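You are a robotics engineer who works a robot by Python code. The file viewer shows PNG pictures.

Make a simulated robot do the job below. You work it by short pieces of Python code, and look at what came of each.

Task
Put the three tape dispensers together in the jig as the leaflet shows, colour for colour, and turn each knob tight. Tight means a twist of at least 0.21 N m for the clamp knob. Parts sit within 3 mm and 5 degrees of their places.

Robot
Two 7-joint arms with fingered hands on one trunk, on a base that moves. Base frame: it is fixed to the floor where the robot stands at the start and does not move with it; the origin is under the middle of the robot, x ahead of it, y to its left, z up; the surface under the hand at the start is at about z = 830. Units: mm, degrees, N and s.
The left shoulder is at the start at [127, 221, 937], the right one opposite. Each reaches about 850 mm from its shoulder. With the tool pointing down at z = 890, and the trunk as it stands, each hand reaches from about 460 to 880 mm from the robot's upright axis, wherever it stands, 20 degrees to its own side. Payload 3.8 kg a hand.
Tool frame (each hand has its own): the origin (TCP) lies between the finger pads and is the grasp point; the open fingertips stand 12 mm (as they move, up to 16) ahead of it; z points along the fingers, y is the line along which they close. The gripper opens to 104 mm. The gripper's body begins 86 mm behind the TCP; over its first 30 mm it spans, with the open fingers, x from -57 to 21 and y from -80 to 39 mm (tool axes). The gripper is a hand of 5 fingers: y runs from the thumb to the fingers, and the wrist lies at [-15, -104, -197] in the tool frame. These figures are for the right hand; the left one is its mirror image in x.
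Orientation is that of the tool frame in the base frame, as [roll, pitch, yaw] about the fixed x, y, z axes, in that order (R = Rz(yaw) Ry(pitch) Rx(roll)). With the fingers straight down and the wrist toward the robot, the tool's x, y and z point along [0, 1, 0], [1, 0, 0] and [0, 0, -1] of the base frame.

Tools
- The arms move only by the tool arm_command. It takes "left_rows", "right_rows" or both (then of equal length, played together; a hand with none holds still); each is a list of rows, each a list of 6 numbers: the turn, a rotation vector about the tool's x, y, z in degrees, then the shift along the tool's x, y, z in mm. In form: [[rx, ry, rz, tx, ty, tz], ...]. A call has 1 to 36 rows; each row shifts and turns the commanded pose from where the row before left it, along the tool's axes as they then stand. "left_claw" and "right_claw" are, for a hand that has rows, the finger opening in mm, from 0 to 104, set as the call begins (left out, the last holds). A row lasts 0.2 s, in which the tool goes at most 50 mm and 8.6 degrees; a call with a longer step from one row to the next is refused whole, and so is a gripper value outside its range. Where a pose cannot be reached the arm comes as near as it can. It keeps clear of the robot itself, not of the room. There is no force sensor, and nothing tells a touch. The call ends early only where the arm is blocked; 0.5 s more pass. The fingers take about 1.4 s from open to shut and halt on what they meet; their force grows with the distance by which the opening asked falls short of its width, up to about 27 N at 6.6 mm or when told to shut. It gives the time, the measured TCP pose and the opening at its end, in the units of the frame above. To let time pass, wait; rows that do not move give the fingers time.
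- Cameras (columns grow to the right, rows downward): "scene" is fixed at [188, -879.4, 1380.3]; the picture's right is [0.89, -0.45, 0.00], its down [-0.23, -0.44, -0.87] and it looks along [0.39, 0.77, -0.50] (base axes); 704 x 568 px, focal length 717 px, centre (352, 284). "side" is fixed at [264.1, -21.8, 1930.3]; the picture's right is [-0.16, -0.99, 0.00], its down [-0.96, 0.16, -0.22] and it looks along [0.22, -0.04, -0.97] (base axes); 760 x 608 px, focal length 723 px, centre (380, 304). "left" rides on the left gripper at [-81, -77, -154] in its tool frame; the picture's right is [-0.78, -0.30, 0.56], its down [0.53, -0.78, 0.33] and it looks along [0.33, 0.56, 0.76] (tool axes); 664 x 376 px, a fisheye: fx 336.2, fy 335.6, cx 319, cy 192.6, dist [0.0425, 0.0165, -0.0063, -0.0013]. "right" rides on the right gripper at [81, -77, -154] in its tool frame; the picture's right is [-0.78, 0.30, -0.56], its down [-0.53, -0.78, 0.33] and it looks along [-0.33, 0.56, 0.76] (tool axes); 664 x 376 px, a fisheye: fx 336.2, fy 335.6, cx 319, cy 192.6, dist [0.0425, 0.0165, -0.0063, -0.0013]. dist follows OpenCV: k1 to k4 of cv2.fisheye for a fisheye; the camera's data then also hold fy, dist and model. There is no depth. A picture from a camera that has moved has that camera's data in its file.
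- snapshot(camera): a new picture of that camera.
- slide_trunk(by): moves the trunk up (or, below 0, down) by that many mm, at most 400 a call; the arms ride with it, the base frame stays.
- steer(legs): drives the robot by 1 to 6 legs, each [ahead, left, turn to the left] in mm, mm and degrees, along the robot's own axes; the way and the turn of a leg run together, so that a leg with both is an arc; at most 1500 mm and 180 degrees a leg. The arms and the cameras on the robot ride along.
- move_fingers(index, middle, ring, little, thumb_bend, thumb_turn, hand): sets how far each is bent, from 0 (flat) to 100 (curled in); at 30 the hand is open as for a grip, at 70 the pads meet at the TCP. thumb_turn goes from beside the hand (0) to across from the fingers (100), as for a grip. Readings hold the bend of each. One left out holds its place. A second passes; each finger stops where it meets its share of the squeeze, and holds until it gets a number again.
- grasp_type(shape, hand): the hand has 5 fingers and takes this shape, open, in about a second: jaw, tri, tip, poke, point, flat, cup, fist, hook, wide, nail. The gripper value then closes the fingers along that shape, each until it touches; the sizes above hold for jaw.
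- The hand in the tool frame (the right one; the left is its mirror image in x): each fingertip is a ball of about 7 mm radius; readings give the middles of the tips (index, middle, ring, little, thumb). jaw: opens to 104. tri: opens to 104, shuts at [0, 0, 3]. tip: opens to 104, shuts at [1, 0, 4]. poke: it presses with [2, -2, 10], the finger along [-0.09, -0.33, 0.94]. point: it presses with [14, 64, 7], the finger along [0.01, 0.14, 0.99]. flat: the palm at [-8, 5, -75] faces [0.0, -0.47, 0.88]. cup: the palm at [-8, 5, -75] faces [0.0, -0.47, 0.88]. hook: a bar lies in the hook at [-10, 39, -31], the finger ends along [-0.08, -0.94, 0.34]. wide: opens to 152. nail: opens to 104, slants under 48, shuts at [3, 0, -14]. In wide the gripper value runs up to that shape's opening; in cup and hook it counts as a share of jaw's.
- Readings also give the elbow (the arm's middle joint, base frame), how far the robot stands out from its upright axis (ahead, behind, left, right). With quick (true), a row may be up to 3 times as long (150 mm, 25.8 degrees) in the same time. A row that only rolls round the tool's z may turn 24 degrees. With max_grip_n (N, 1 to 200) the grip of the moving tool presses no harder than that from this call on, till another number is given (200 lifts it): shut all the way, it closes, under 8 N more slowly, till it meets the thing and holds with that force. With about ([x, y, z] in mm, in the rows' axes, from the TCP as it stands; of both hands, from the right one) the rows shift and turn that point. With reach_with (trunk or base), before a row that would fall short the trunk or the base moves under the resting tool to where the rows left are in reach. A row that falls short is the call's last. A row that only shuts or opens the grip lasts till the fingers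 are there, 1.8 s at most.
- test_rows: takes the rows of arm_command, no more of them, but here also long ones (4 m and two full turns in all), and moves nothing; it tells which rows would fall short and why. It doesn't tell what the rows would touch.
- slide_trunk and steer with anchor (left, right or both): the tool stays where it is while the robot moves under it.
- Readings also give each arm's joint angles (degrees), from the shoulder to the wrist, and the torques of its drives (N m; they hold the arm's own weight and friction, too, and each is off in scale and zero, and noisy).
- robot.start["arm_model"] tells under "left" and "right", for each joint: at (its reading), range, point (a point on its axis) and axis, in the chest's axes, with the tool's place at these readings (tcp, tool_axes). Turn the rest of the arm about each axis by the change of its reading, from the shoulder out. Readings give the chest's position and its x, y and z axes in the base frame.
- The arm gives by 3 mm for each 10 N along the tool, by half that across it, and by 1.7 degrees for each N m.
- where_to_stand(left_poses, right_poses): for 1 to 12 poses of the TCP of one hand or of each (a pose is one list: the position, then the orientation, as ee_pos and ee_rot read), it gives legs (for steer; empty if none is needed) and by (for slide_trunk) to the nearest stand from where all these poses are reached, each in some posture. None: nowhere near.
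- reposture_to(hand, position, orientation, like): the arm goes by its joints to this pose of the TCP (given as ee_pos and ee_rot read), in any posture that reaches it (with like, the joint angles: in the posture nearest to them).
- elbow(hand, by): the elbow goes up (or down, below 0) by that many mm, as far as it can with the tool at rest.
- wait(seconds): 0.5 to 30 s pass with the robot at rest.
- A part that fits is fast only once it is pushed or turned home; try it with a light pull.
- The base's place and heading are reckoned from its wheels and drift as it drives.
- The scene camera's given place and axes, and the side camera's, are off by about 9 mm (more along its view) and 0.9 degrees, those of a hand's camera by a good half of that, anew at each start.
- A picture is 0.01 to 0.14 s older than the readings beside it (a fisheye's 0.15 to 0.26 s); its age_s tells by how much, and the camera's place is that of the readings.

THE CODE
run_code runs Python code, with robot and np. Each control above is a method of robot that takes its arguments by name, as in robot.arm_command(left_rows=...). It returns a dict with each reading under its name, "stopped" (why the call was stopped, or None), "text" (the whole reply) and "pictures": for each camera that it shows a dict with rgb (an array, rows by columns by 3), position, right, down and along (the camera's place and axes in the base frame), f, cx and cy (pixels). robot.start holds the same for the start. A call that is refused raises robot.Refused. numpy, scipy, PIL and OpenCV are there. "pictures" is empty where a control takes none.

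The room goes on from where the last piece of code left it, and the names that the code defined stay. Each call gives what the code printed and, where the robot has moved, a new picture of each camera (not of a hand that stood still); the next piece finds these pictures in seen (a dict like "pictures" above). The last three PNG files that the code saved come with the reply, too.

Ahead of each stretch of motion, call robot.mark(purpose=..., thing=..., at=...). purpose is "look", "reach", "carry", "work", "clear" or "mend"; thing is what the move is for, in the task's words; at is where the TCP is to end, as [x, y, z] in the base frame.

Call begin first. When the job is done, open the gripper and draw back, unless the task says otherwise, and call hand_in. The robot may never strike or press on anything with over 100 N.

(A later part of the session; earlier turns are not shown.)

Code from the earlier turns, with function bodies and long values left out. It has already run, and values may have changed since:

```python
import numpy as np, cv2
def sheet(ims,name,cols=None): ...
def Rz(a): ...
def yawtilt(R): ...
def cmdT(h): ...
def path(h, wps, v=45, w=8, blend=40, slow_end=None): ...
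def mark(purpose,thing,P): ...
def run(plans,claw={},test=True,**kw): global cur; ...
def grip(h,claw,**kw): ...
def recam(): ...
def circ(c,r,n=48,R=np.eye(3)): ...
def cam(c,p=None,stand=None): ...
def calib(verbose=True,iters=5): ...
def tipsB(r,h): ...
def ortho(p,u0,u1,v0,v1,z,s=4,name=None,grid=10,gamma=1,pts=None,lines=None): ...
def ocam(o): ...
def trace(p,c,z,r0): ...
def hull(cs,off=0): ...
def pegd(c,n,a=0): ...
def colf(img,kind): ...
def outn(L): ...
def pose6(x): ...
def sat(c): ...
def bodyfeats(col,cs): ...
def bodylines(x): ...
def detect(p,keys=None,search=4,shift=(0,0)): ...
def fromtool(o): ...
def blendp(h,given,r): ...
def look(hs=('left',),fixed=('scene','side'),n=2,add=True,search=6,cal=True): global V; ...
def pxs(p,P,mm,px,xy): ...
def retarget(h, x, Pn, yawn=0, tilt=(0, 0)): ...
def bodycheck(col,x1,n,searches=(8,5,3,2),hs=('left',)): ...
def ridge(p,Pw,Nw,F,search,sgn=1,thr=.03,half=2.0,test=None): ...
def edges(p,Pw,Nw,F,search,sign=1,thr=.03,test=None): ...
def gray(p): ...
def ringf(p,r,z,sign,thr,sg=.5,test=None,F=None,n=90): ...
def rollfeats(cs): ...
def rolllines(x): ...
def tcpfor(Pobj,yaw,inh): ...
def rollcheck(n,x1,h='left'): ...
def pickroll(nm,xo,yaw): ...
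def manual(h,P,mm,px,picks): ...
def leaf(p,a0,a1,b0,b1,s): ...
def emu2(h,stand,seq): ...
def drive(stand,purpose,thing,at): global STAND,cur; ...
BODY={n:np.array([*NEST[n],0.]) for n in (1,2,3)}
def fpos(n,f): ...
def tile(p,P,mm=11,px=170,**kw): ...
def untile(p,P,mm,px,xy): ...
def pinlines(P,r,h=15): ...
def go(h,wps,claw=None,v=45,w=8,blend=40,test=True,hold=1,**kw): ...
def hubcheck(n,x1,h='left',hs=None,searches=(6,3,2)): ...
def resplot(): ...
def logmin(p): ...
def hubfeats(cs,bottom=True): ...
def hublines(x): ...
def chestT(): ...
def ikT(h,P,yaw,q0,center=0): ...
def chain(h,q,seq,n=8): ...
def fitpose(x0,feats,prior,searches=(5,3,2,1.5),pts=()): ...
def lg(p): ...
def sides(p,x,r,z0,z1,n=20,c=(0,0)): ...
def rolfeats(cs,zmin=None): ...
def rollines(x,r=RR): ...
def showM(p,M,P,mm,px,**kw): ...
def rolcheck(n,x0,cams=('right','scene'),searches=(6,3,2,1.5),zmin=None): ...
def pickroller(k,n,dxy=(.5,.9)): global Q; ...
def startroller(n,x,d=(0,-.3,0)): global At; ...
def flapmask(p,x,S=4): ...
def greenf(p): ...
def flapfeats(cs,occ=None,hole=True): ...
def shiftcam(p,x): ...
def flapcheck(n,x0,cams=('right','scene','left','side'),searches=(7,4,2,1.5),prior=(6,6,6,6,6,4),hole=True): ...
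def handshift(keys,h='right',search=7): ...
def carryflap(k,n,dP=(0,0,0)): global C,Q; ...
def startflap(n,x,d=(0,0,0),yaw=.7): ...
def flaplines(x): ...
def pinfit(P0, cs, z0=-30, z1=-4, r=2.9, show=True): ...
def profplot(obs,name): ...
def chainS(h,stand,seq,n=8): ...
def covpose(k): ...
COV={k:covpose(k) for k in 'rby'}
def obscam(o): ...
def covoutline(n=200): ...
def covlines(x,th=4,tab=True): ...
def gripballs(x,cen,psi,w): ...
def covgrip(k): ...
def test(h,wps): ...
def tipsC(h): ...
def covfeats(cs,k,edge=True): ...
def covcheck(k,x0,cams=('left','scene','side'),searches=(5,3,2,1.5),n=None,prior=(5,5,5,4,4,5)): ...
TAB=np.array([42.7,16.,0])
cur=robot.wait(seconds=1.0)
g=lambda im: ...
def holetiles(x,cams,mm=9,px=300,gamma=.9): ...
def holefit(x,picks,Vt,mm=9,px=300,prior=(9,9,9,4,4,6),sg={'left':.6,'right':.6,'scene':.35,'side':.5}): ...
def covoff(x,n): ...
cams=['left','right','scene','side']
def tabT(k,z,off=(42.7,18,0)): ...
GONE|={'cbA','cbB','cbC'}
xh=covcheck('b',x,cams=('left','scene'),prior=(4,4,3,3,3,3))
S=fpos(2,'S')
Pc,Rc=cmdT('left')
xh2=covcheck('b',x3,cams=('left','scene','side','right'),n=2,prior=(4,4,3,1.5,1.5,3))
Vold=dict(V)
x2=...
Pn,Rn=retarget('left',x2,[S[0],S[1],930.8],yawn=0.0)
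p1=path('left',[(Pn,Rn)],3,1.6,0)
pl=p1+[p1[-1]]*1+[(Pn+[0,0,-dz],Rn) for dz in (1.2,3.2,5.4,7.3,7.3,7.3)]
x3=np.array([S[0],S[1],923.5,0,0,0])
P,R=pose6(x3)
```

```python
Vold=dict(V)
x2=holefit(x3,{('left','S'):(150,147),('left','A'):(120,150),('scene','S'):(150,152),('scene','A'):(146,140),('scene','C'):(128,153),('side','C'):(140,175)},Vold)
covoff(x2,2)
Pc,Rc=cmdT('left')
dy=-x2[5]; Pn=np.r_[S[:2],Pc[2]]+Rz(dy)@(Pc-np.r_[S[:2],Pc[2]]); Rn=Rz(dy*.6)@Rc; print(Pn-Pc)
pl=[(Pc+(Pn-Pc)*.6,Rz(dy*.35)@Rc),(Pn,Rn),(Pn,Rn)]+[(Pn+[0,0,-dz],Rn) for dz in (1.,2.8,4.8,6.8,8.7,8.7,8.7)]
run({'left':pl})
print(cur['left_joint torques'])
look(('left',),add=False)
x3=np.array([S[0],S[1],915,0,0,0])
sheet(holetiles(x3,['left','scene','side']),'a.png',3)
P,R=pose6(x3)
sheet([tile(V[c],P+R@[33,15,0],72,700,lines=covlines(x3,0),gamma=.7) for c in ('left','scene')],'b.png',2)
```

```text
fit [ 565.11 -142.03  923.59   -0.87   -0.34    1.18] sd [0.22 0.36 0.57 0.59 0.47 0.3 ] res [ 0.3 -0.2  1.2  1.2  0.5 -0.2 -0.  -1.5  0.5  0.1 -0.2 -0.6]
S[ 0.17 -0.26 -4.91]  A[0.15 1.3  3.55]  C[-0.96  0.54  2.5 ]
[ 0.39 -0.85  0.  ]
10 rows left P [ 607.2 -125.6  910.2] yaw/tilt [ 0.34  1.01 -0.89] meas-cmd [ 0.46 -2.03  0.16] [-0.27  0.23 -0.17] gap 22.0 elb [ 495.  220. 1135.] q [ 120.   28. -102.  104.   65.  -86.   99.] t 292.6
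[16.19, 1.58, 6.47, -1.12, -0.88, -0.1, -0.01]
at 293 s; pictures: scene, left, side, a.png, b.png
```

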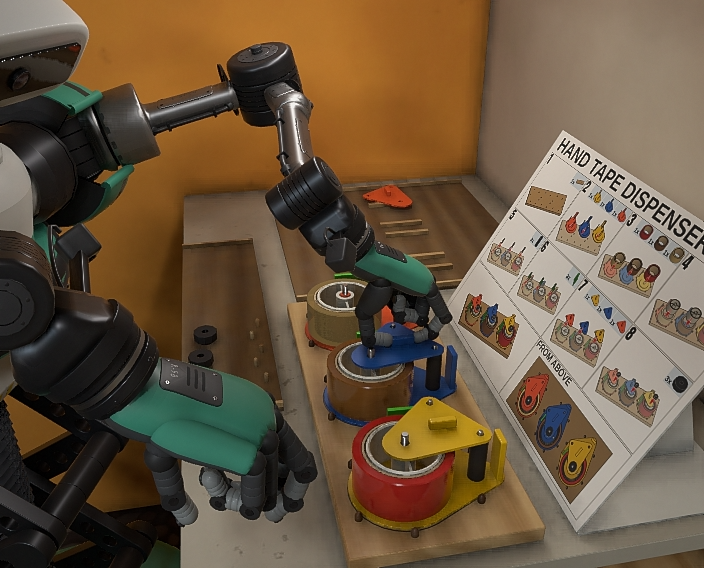

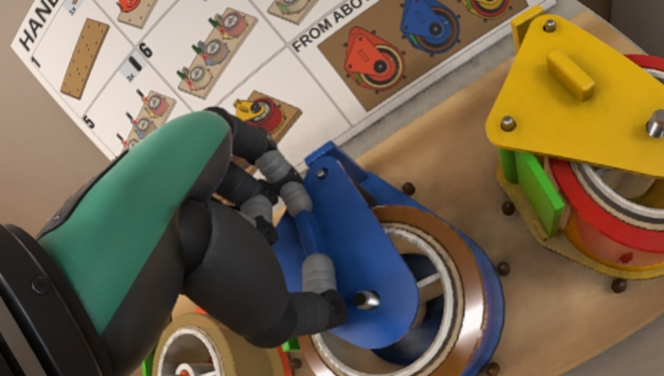

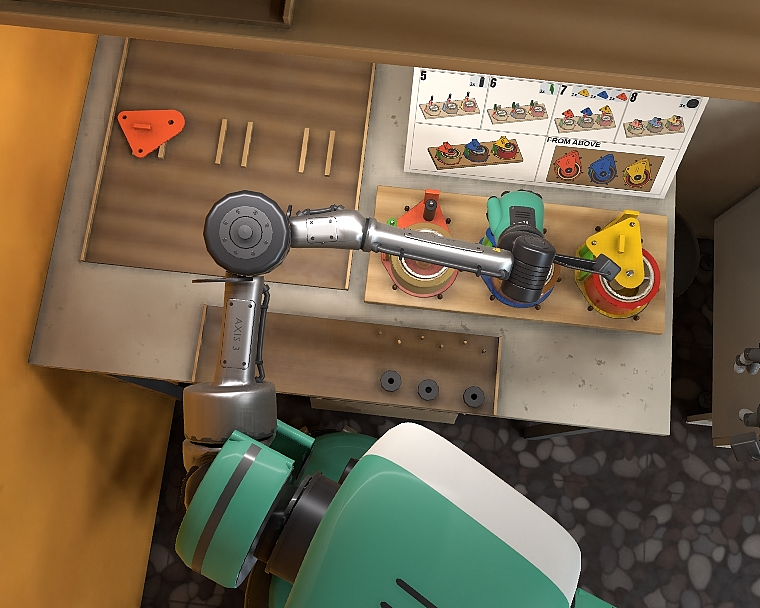

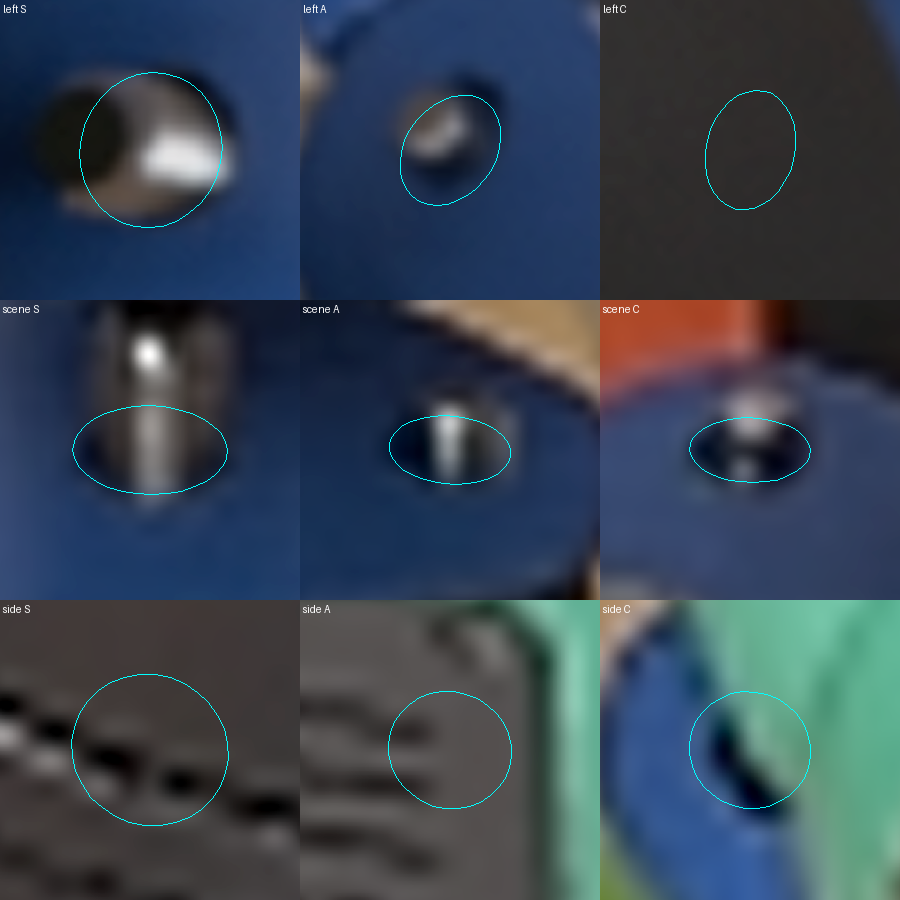

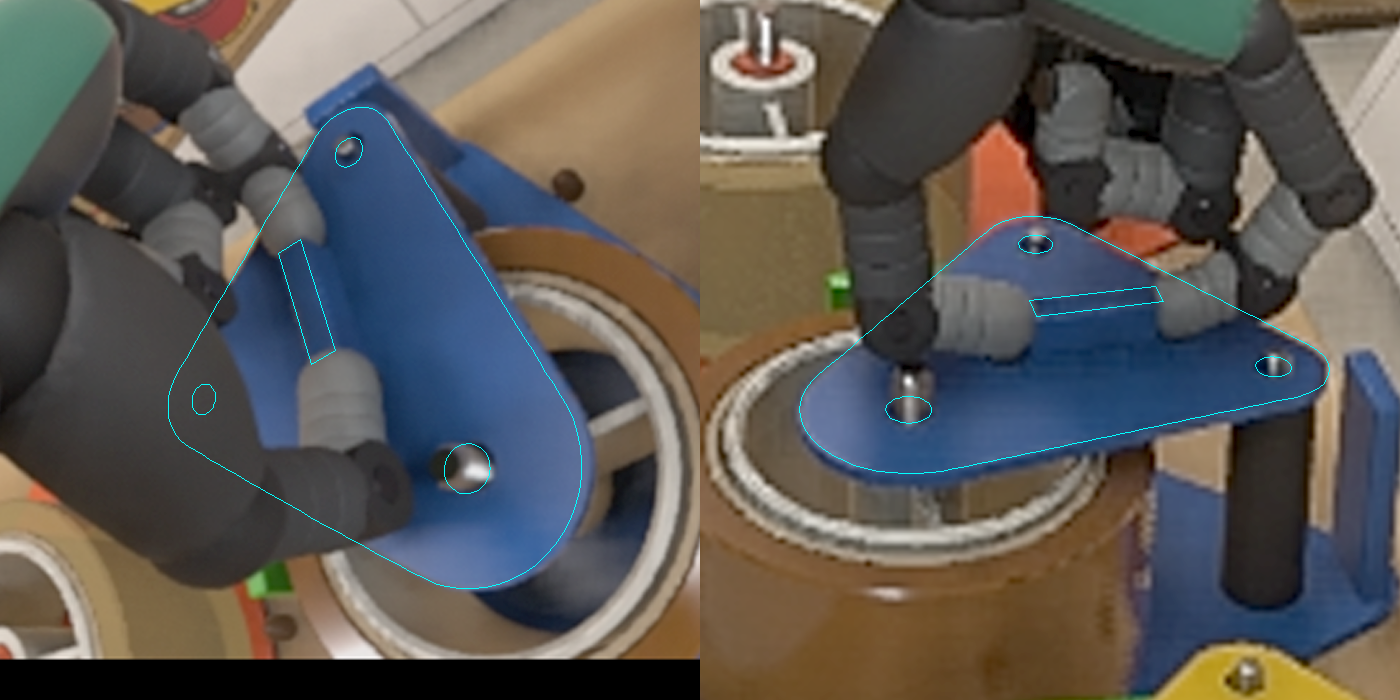

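```python
Pc,Rc=cmdT('left')
mark('clear','blue cover',Pc+[0,0,45])
grip('left',38)
Ph=np.array([737.6,482.8,868.]); 
mark('reach','red cover',[737.6,482.8,846.8])
go('left',[(Pc+[0,0,55],Rc),([645,150,965],30),([722,440,935],85),(Ph+[0,0,25],89.7),(Ph,89.7)],v=[25,48,48,35,14],w=8,blend=[25,120,60,15],hold=2)
look(('left',))
xr=covcheck('r',COV['r'],cams=('left',),prior=(4,4,.5,.3,.3,3))
tp=tipsC('left'); mid=(tp[0]+tp[4])/2
tab=xr[:3]+Rz(xr[5])@TAB; d=tab-mid; print(tab,mid,d)
```

```text
1 rows left P [ 607.3 -125.5  910.3] yaw/tilt [ 0.44  1.01 -0.89] meas-cmd [ 0.56 -2.01  0.26] [-0.27  0.23 -0.07] gap 37.5 elb [ 495.  220. 1135.] q [ 120.   28. -102.  104.   65.  -86.   99.] t 294.1
tips [[-2.5, 26.5, -12.7], [8.7, -3.9, -48.4], [24.8, -7.6, -57.0], [36.6, -9.0, -63.0], [-1.0, -27.2, -14.6]] bend [65.0, 93.0, 96.0, 97.0, 45.0, 100.0]
23 rows left P [740.5 479.8 866.9] yaw/tilt [89.53 -0.   -0.3 ] meas-cmd [ 2.86 -3.   -1.12] [-0.3   0.   -0.17] gap 37.5 elb [ 399.  436. 1074.] q [ 114.   76. -105.   70.   58.  -96.  103.] t 298.9
fit [755.82 436.67 853.51   0.4   -0.05  90.02] sd [0.21 0.14 0.6  0.52 0.28 0.17] n [87, 15, 13, 11] med 0.33
[739.81 479.37 853.51] [742.21 479.51 880.53] [ -2.4   -0.14 -27.02]
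at 299 s; pictures: scene, left, side, a.png
```

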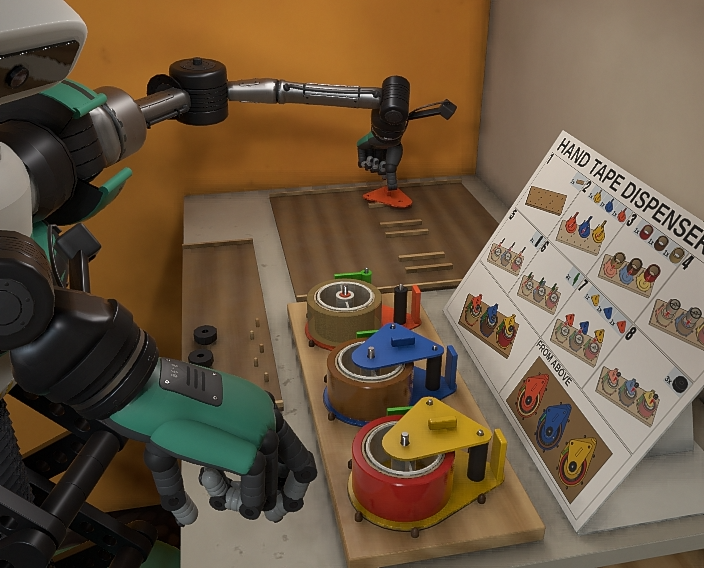

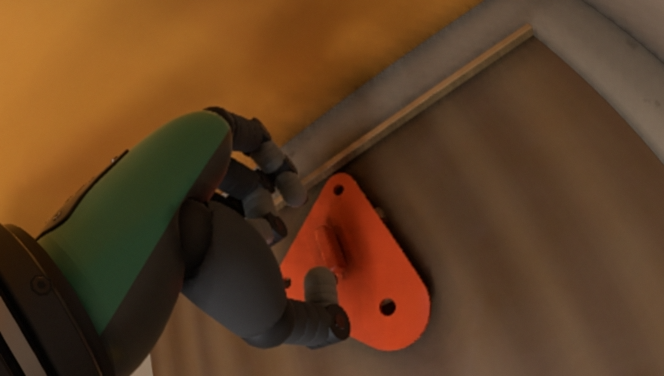

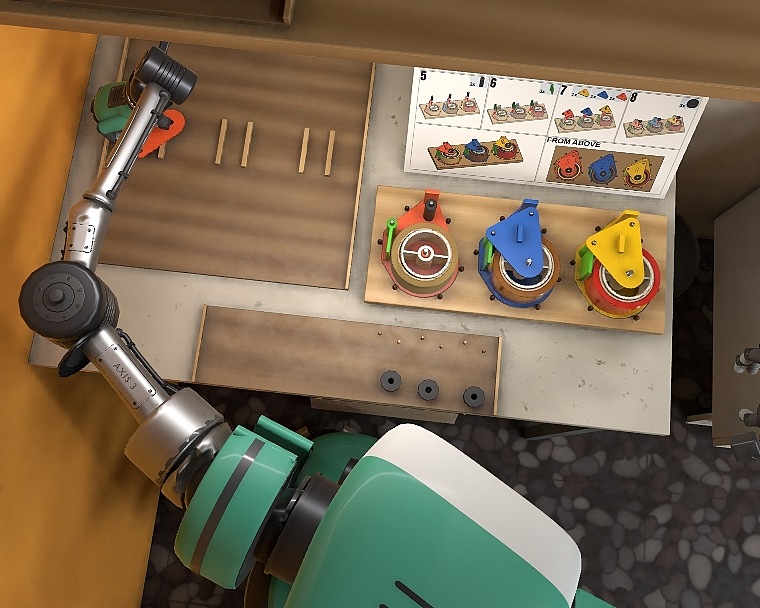

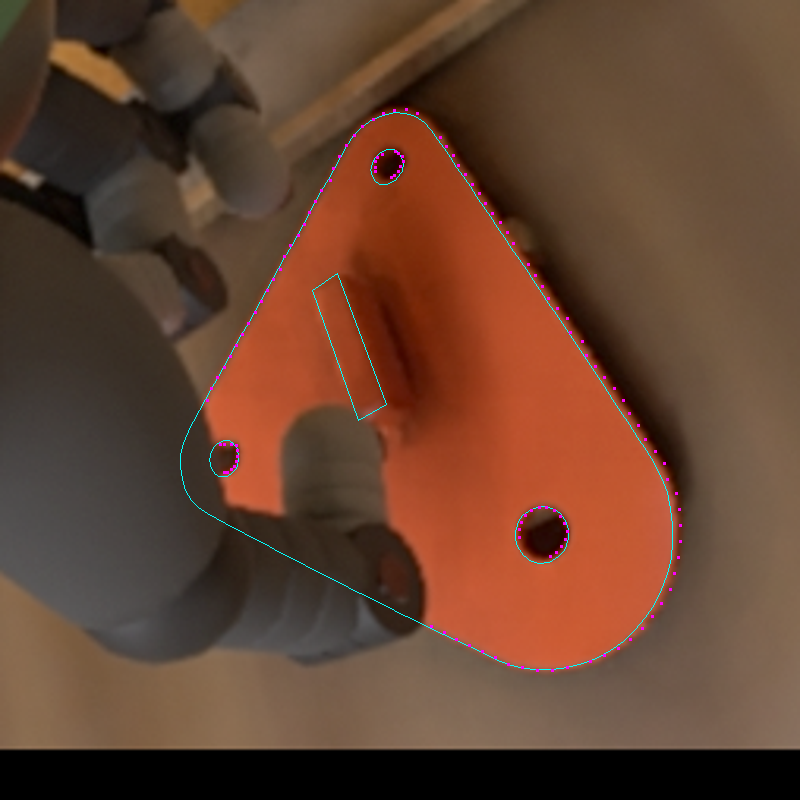

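```python
Pc,Rc=cmdT('left')
Pg=np.array([Pc[0]-1.7,Pc[1],846.7])
mark('reach','red cover',Pg)
go('left',[(Pg+[0,0,15],89.9),(Pg,89.9)],v=[6,6],blend=4,hold=1)
look(('left',),add=False); 
xr2=covcheck('r',xr,cams=('left',),prior=(4,4,.7,.3,.3,3))
tp=tipsC('left'); mid=(tp[0]+tp[4])/2
tab=xr2[:3]+Rz(xr2[5])@TAB; d=tab-mid; print(tab,mid,d)
```

```text
6 rows left P [736.9 481.5 846.2] yaw/tilt [90.03  0.1  -0.2 ] meas-cmd [ 0.97 -1.29 -0.52] [-0.2  -0.1   0.13] gap 37.3 elb [ 398.  432. 1070.] q [ 112.   76. -105.   70.   59.  -94.  106.] t 300.4
fit [754.66 437.02 853.44   0.37   0.71  89.95] sd [0.2  0.13 0.53 0.3  0.62 0.33] n [53, 14, 5] med 0.42
[738.7  479.73 853.44] [738.5  480.91 860.38] [ 0.2  -1.18 -6.94]
at 301 s; pictures: scene, left, side, a.png
```

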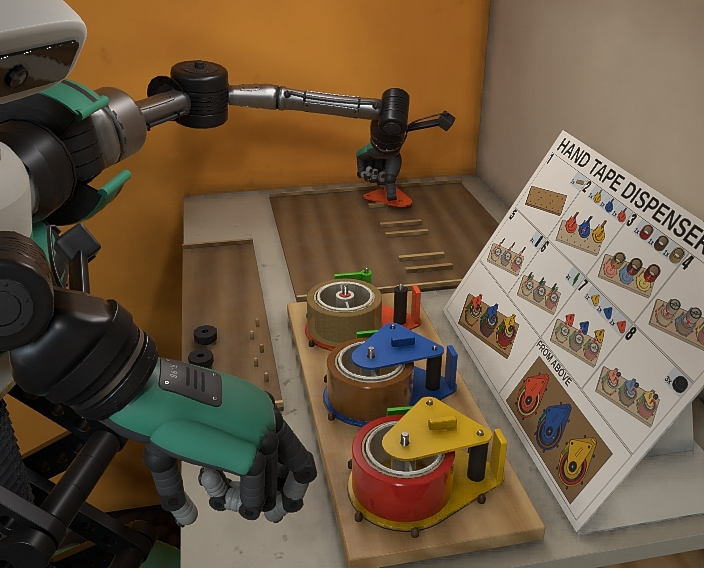

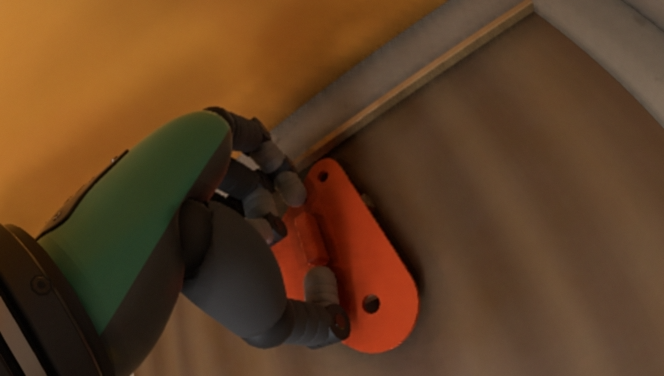

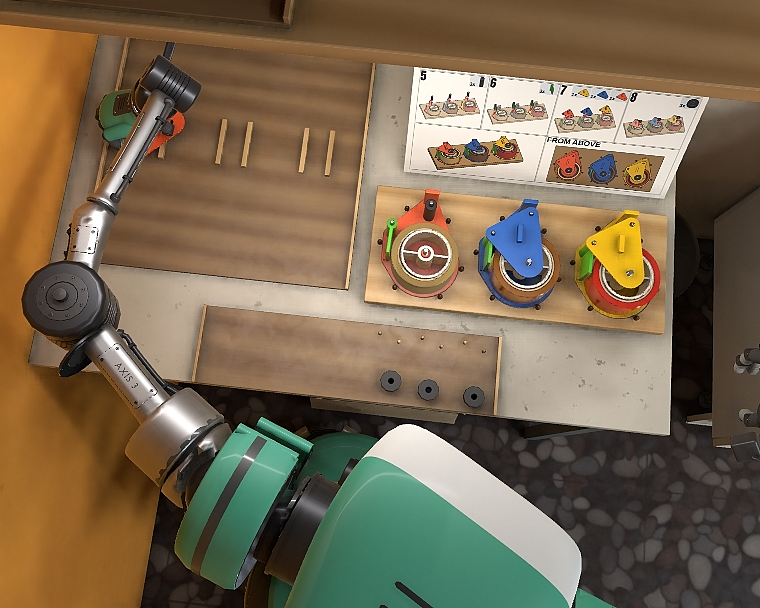

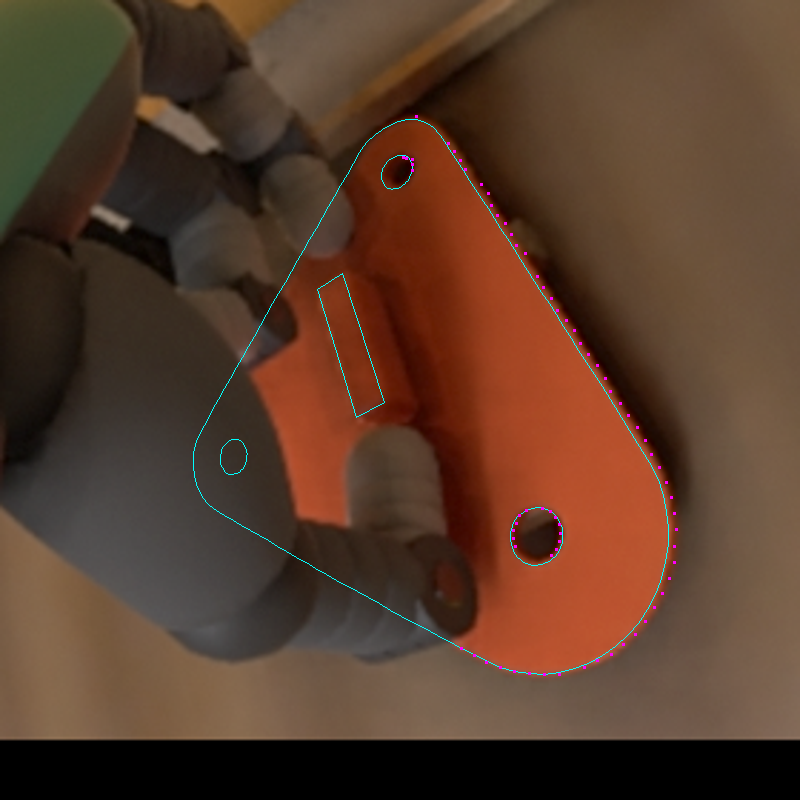

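```python
Pc,Rc=cmdT('left')
grip('left',0,max_grip_n=11)
GONE|={'crA','crB','crC'}
mark('carry','red cover',[608,25,910])
go('left',[(Pc+[0,0,14],Rc)],v=4,hold=1)
look(('left',),add=False)
x=xr2+[0,0,13,0,0,0]
xh=covcheck('r',x,cams=('left','scene'),prior=(4,4,3,3,3,3))
print(cur['left_fingertips'])
```

```text
1 rows left P [736.7 481.3 845.9] yaw/tilt [90.03  0.1  -0.2 ] meas-cmd [ 0.83 -1.54 -0.82] [-0.2  -0.1   0.13] gap 28.2 elb [ 397.  434. 1071.] q [ 112.   76. -105.   70.   59.  -94.  106.] t 301.3
tips [[-3.0, 18.0, -14.0], [9.2, -3.8, -47.6], [25.3, -7.2, -55.8], [35.8, -8.1, -62.2], [-1.5, -23.8, -14.5]] bend [72.0, 93.0, 95.0, 96.0, 48.0, 100.0]
6 rows left P [736.5 480.5 857.7] yaw/tilt [89.93 -0.   -0.2 ] meas-cmd [ 0.64 -2.32 -3.02] [-0.2   0.    0.03] gap 20.8 elb [ 396.  433. 1076.] q [ 113.   76. -104.   71.   58.  -95.  104.] t 302.7
fit [757.68 438.97 864.75  -0.75   0.16  92.97] sd [0.14 0.14 0.29 0.46 0.36 0.22] n [57, 18, 2, 77, 15, 9] med 0.42
[[-1.8, 16.7, -13.2], [9.4, -3.1, -57.6], [24.2, -7.7, -63.2], [35.4, -7.2, -69.1], [-2.5, -22.1, -13.9]]
at 303 s; pictures: scene, left, side, a.png
```

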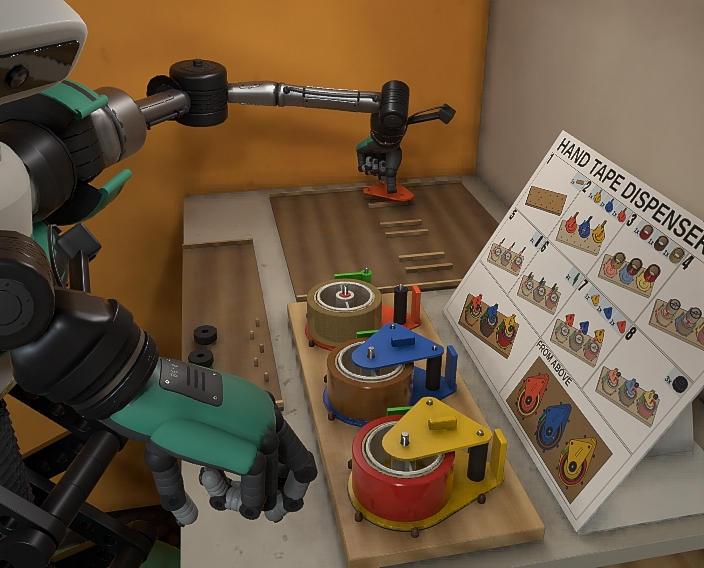

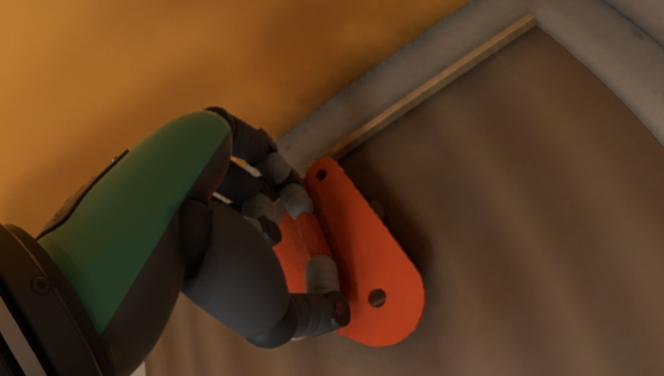

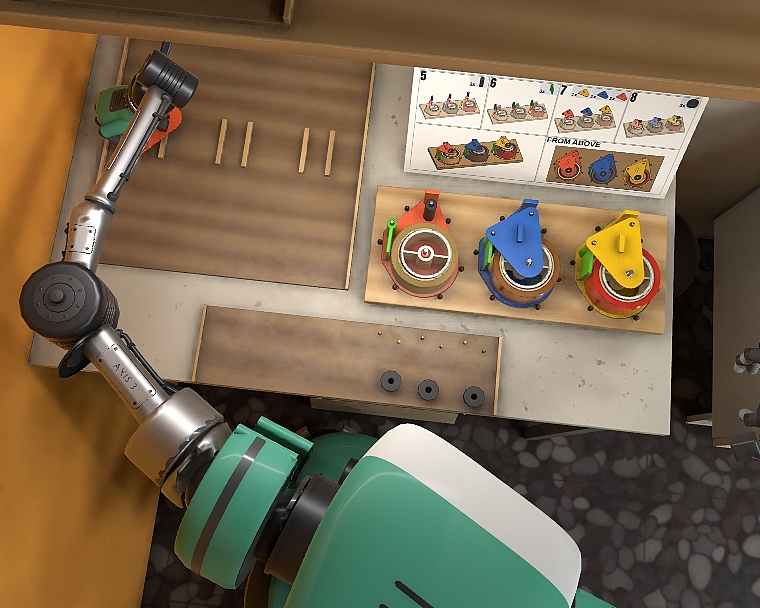

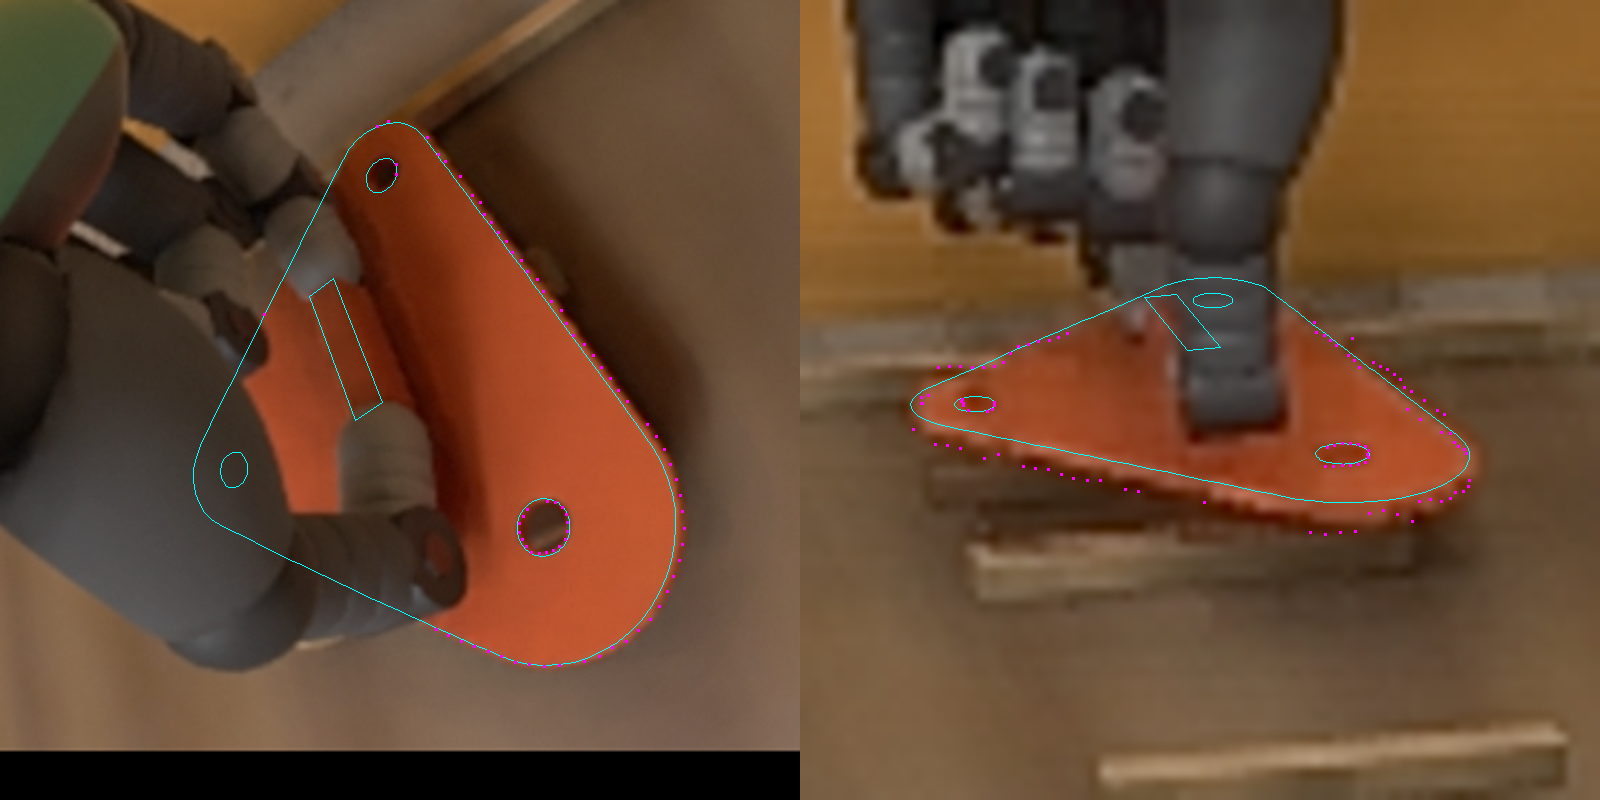

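```python
S=fpos(1,'S'); print(BODY[1])
xh_=xh.copy(); xh_[5]-=1.3; xh_[0]-=.8; xh_[2]+=2; xh_[1]+=1.0; xh_[3]=0
Pn,Rn=retarget('left',xh_,[S[0],S[1],934],yawn=BODY[1][2]); print(Pn,yawtilt(Rn))
Pc,Rc=cmdT('left')
mark('carry','red cover',Pn+[0,0,-19])
go('left',[(Pc+[0,0,45],Rc),([680,280,960],52),(Pn+[0,40,35],Rn),(Pn+[0,0,12],Rn),(Pn,Rn)],v=[20,36,36,20,8],w=6.5,blend=[25,100,25,6],hold=3)
look(('left',),add=True)
x3=np.array([S[0],S[1],934,0,0,BODY[1][2]])
xh2=covcheck('r',x3,cams=('left','scene','side'),n=1,prior=(4,4,3,1.5,1.5,3))
Vold=dict(V)
sheet(holetiles(xh2,['left','scene','side']),'b.png',3)
```

```text
[564.82   7.92   0.  ]
[608.27  27.65 928.06] [-1.77  0.16  0.  ]
26 rows left P [610.4  26.5 925.8] yaw/tilt [-1.87 -0.1  -0.1 ] meas-cmd [ 2.09 -1.12 -2.29] [-0.1   0.26 -0.1 ] gap 21.1 elb [ 447.  370. 1110.] q [119.  60. -97. 124.  63. -86.  84.] t 308.0
obs left 5 median px err [ 0.52 -0.99]
rms 1.01 E [-0.85  5.58  5.88 -0.56  0.03 -0.39] [-0.63 -1.75  0.96  0.61  0.4  -0.15] z 5.67 W [-0.02  0.55 -0.23] sd 1.0213209600015924 [0.48 0.94 0.08] last n [ 0.1   0.88  0.18  0.04 -0.07 -0.16]
fit [564.63  10.83 934.1   -0.02   1.79  -3.54] sd [0.1  0.14 0.28 0.3  0.22 0.15] n [50, 20, 15, 81, 19, 20, 14, 27, 5, 5] med 0.4
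S [-0.32  2.92  5.1 ]  A [-0.51 -1.78 10.72]  C [ 2.95  0.34 11.83]
at 308 s; pictures: scene, left, side, a.png, b.png
```

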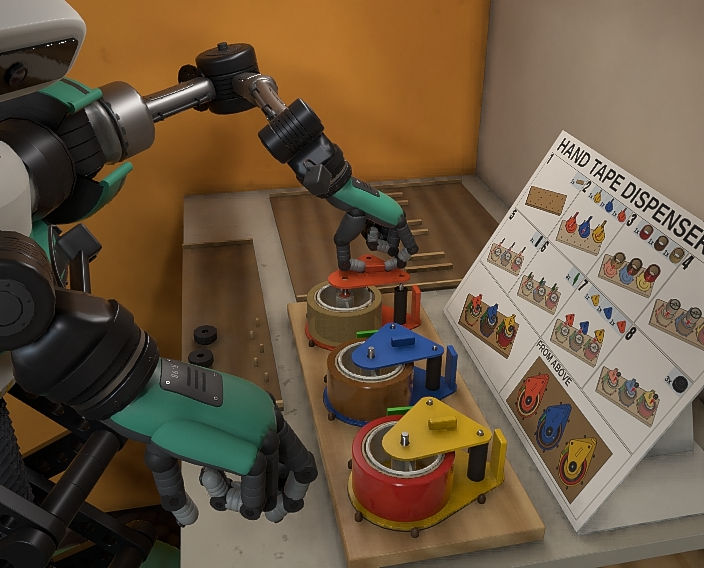

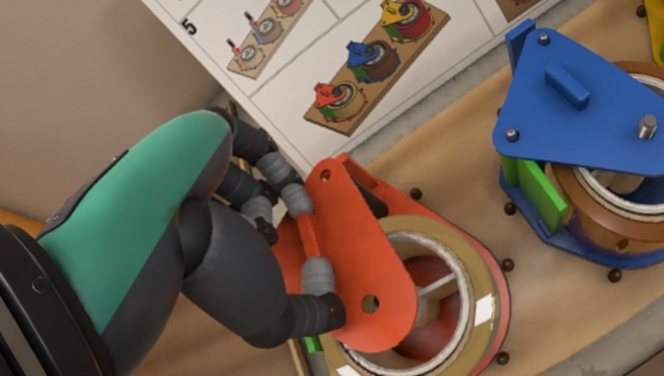

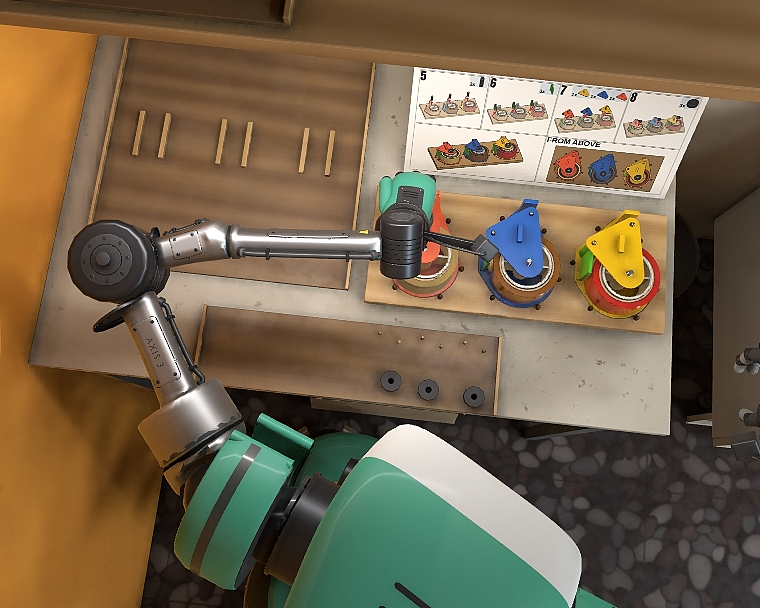

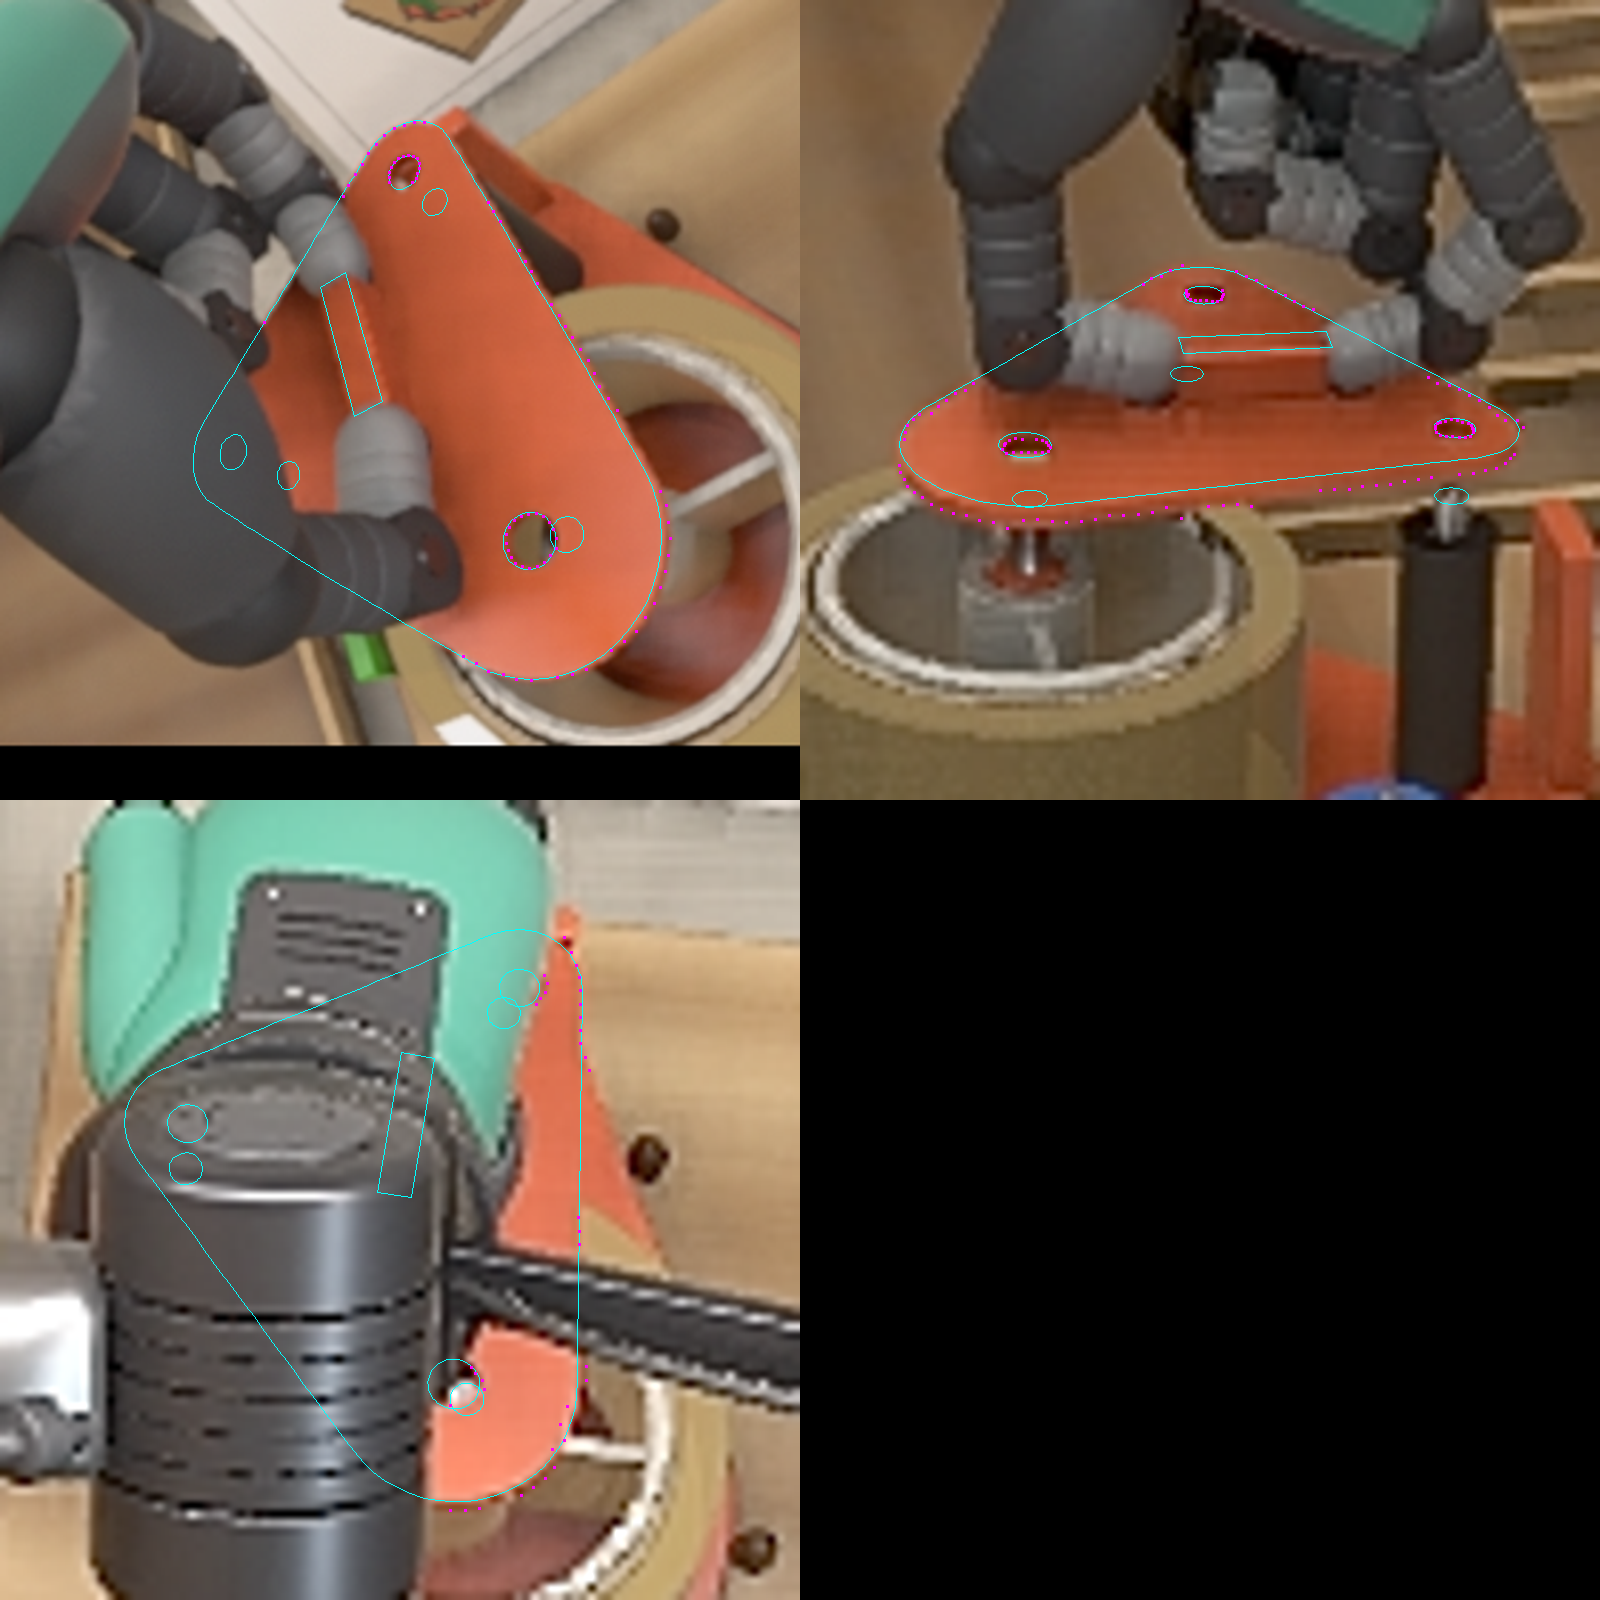

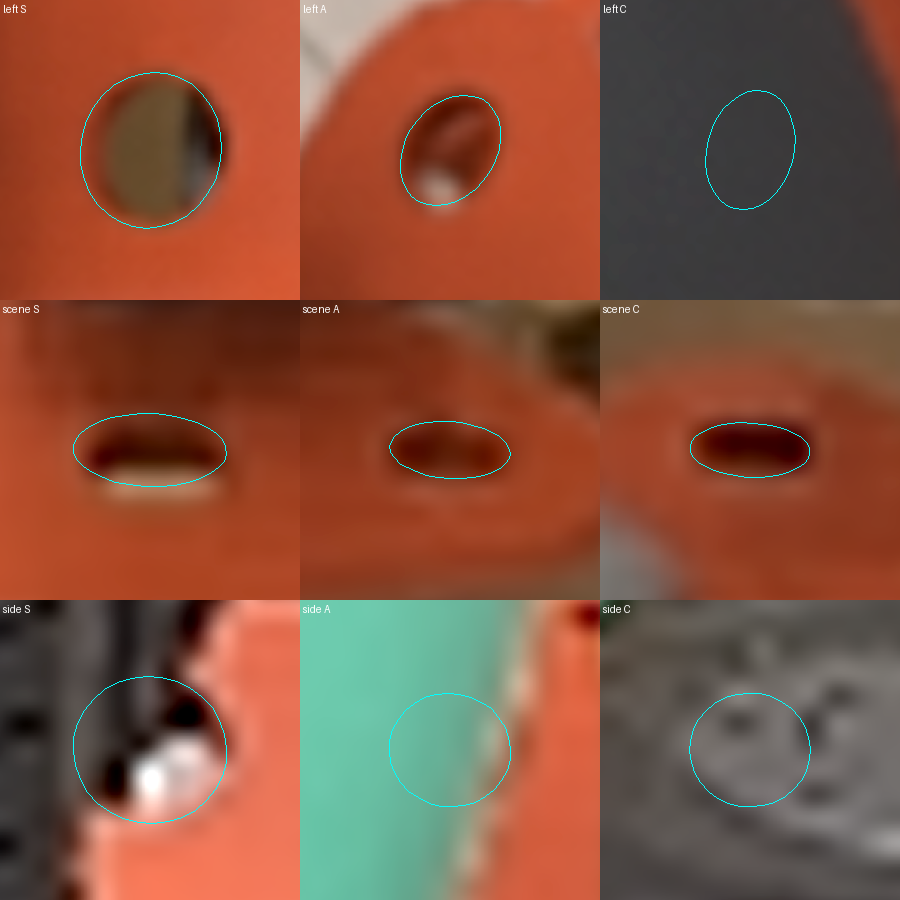

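```python
x2=holefit(xh2,{('left','S'):(155,149),('left','A'):(152,149),('scene','S'):(157,162),('scene','A'):(150,153),('scene','C'):(154,149),('side','S'):(157,150)},Vold)
covoff(x2,1)
Pn,Rn=retarget('left',x2,[S[0],S[1]-.3,930.8],yawn=-0.2); print(Pn-cmdT('left')[0],yawtilt(Rn))
mark('carry','red cover',Pn+[0,0,-15.8])
p1=path('left',[(Pn,Rn)],3,1.6,0)
run({'left':p1+[p1[-1]]*3})
look(('left',),add=True)
x3=np.array([S[0],S[1],930.8,0,0,0]); Vold=dict(V)
sheet(holetiles(x3,['left','scene','side']),'a.png',3)
```

```text
fit [564.78  10.74 933.38   0.55   1.42  -3.53] sd [0.22 0.34 0.56 0.65 0.47 0.32] res [ 0.1 -0.3 -0.  -0.  -0.5 -0.1  0.4  0.1 -0.2  0.  -0.5  0.1]
S[-0.13  2.86  4.88]  A[-0.3  -1.81 11.  ]  C[ 3.14  0.3  12.42]
[-0.89 -0.68 -1.72] [ 1.57  1.57 -0.55]
7 rows left P [607.6  25.1 924.9] yaw/tilt [ 1.34  1.11 -0.57] meas-cmd [ 0.4  -1.98 -1.46] [-0.02  0.46 -0.23] gap 21.1 elb [ 449.  368. 1108.] q [119.  59. -97. 125.  61. -89.  89.] t 309.5
obs left 3 median px err [0.66 0.26]
rms 1.01 E [-0.83  5.58  5.9  -0.56  0.02 -0.39] [-0.64 -1.75  0.97  0.61  0.4  -0.15] z 5.67 W [ 0.03  0.51 -0.23] sd 1.0207820214181047 [0.46 0.92 0.08] last n [ 0.1  -0.02  0.54 -0.   -0.1  -0.05]
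at 310 s; pictures: scene, left, side, a.png
```

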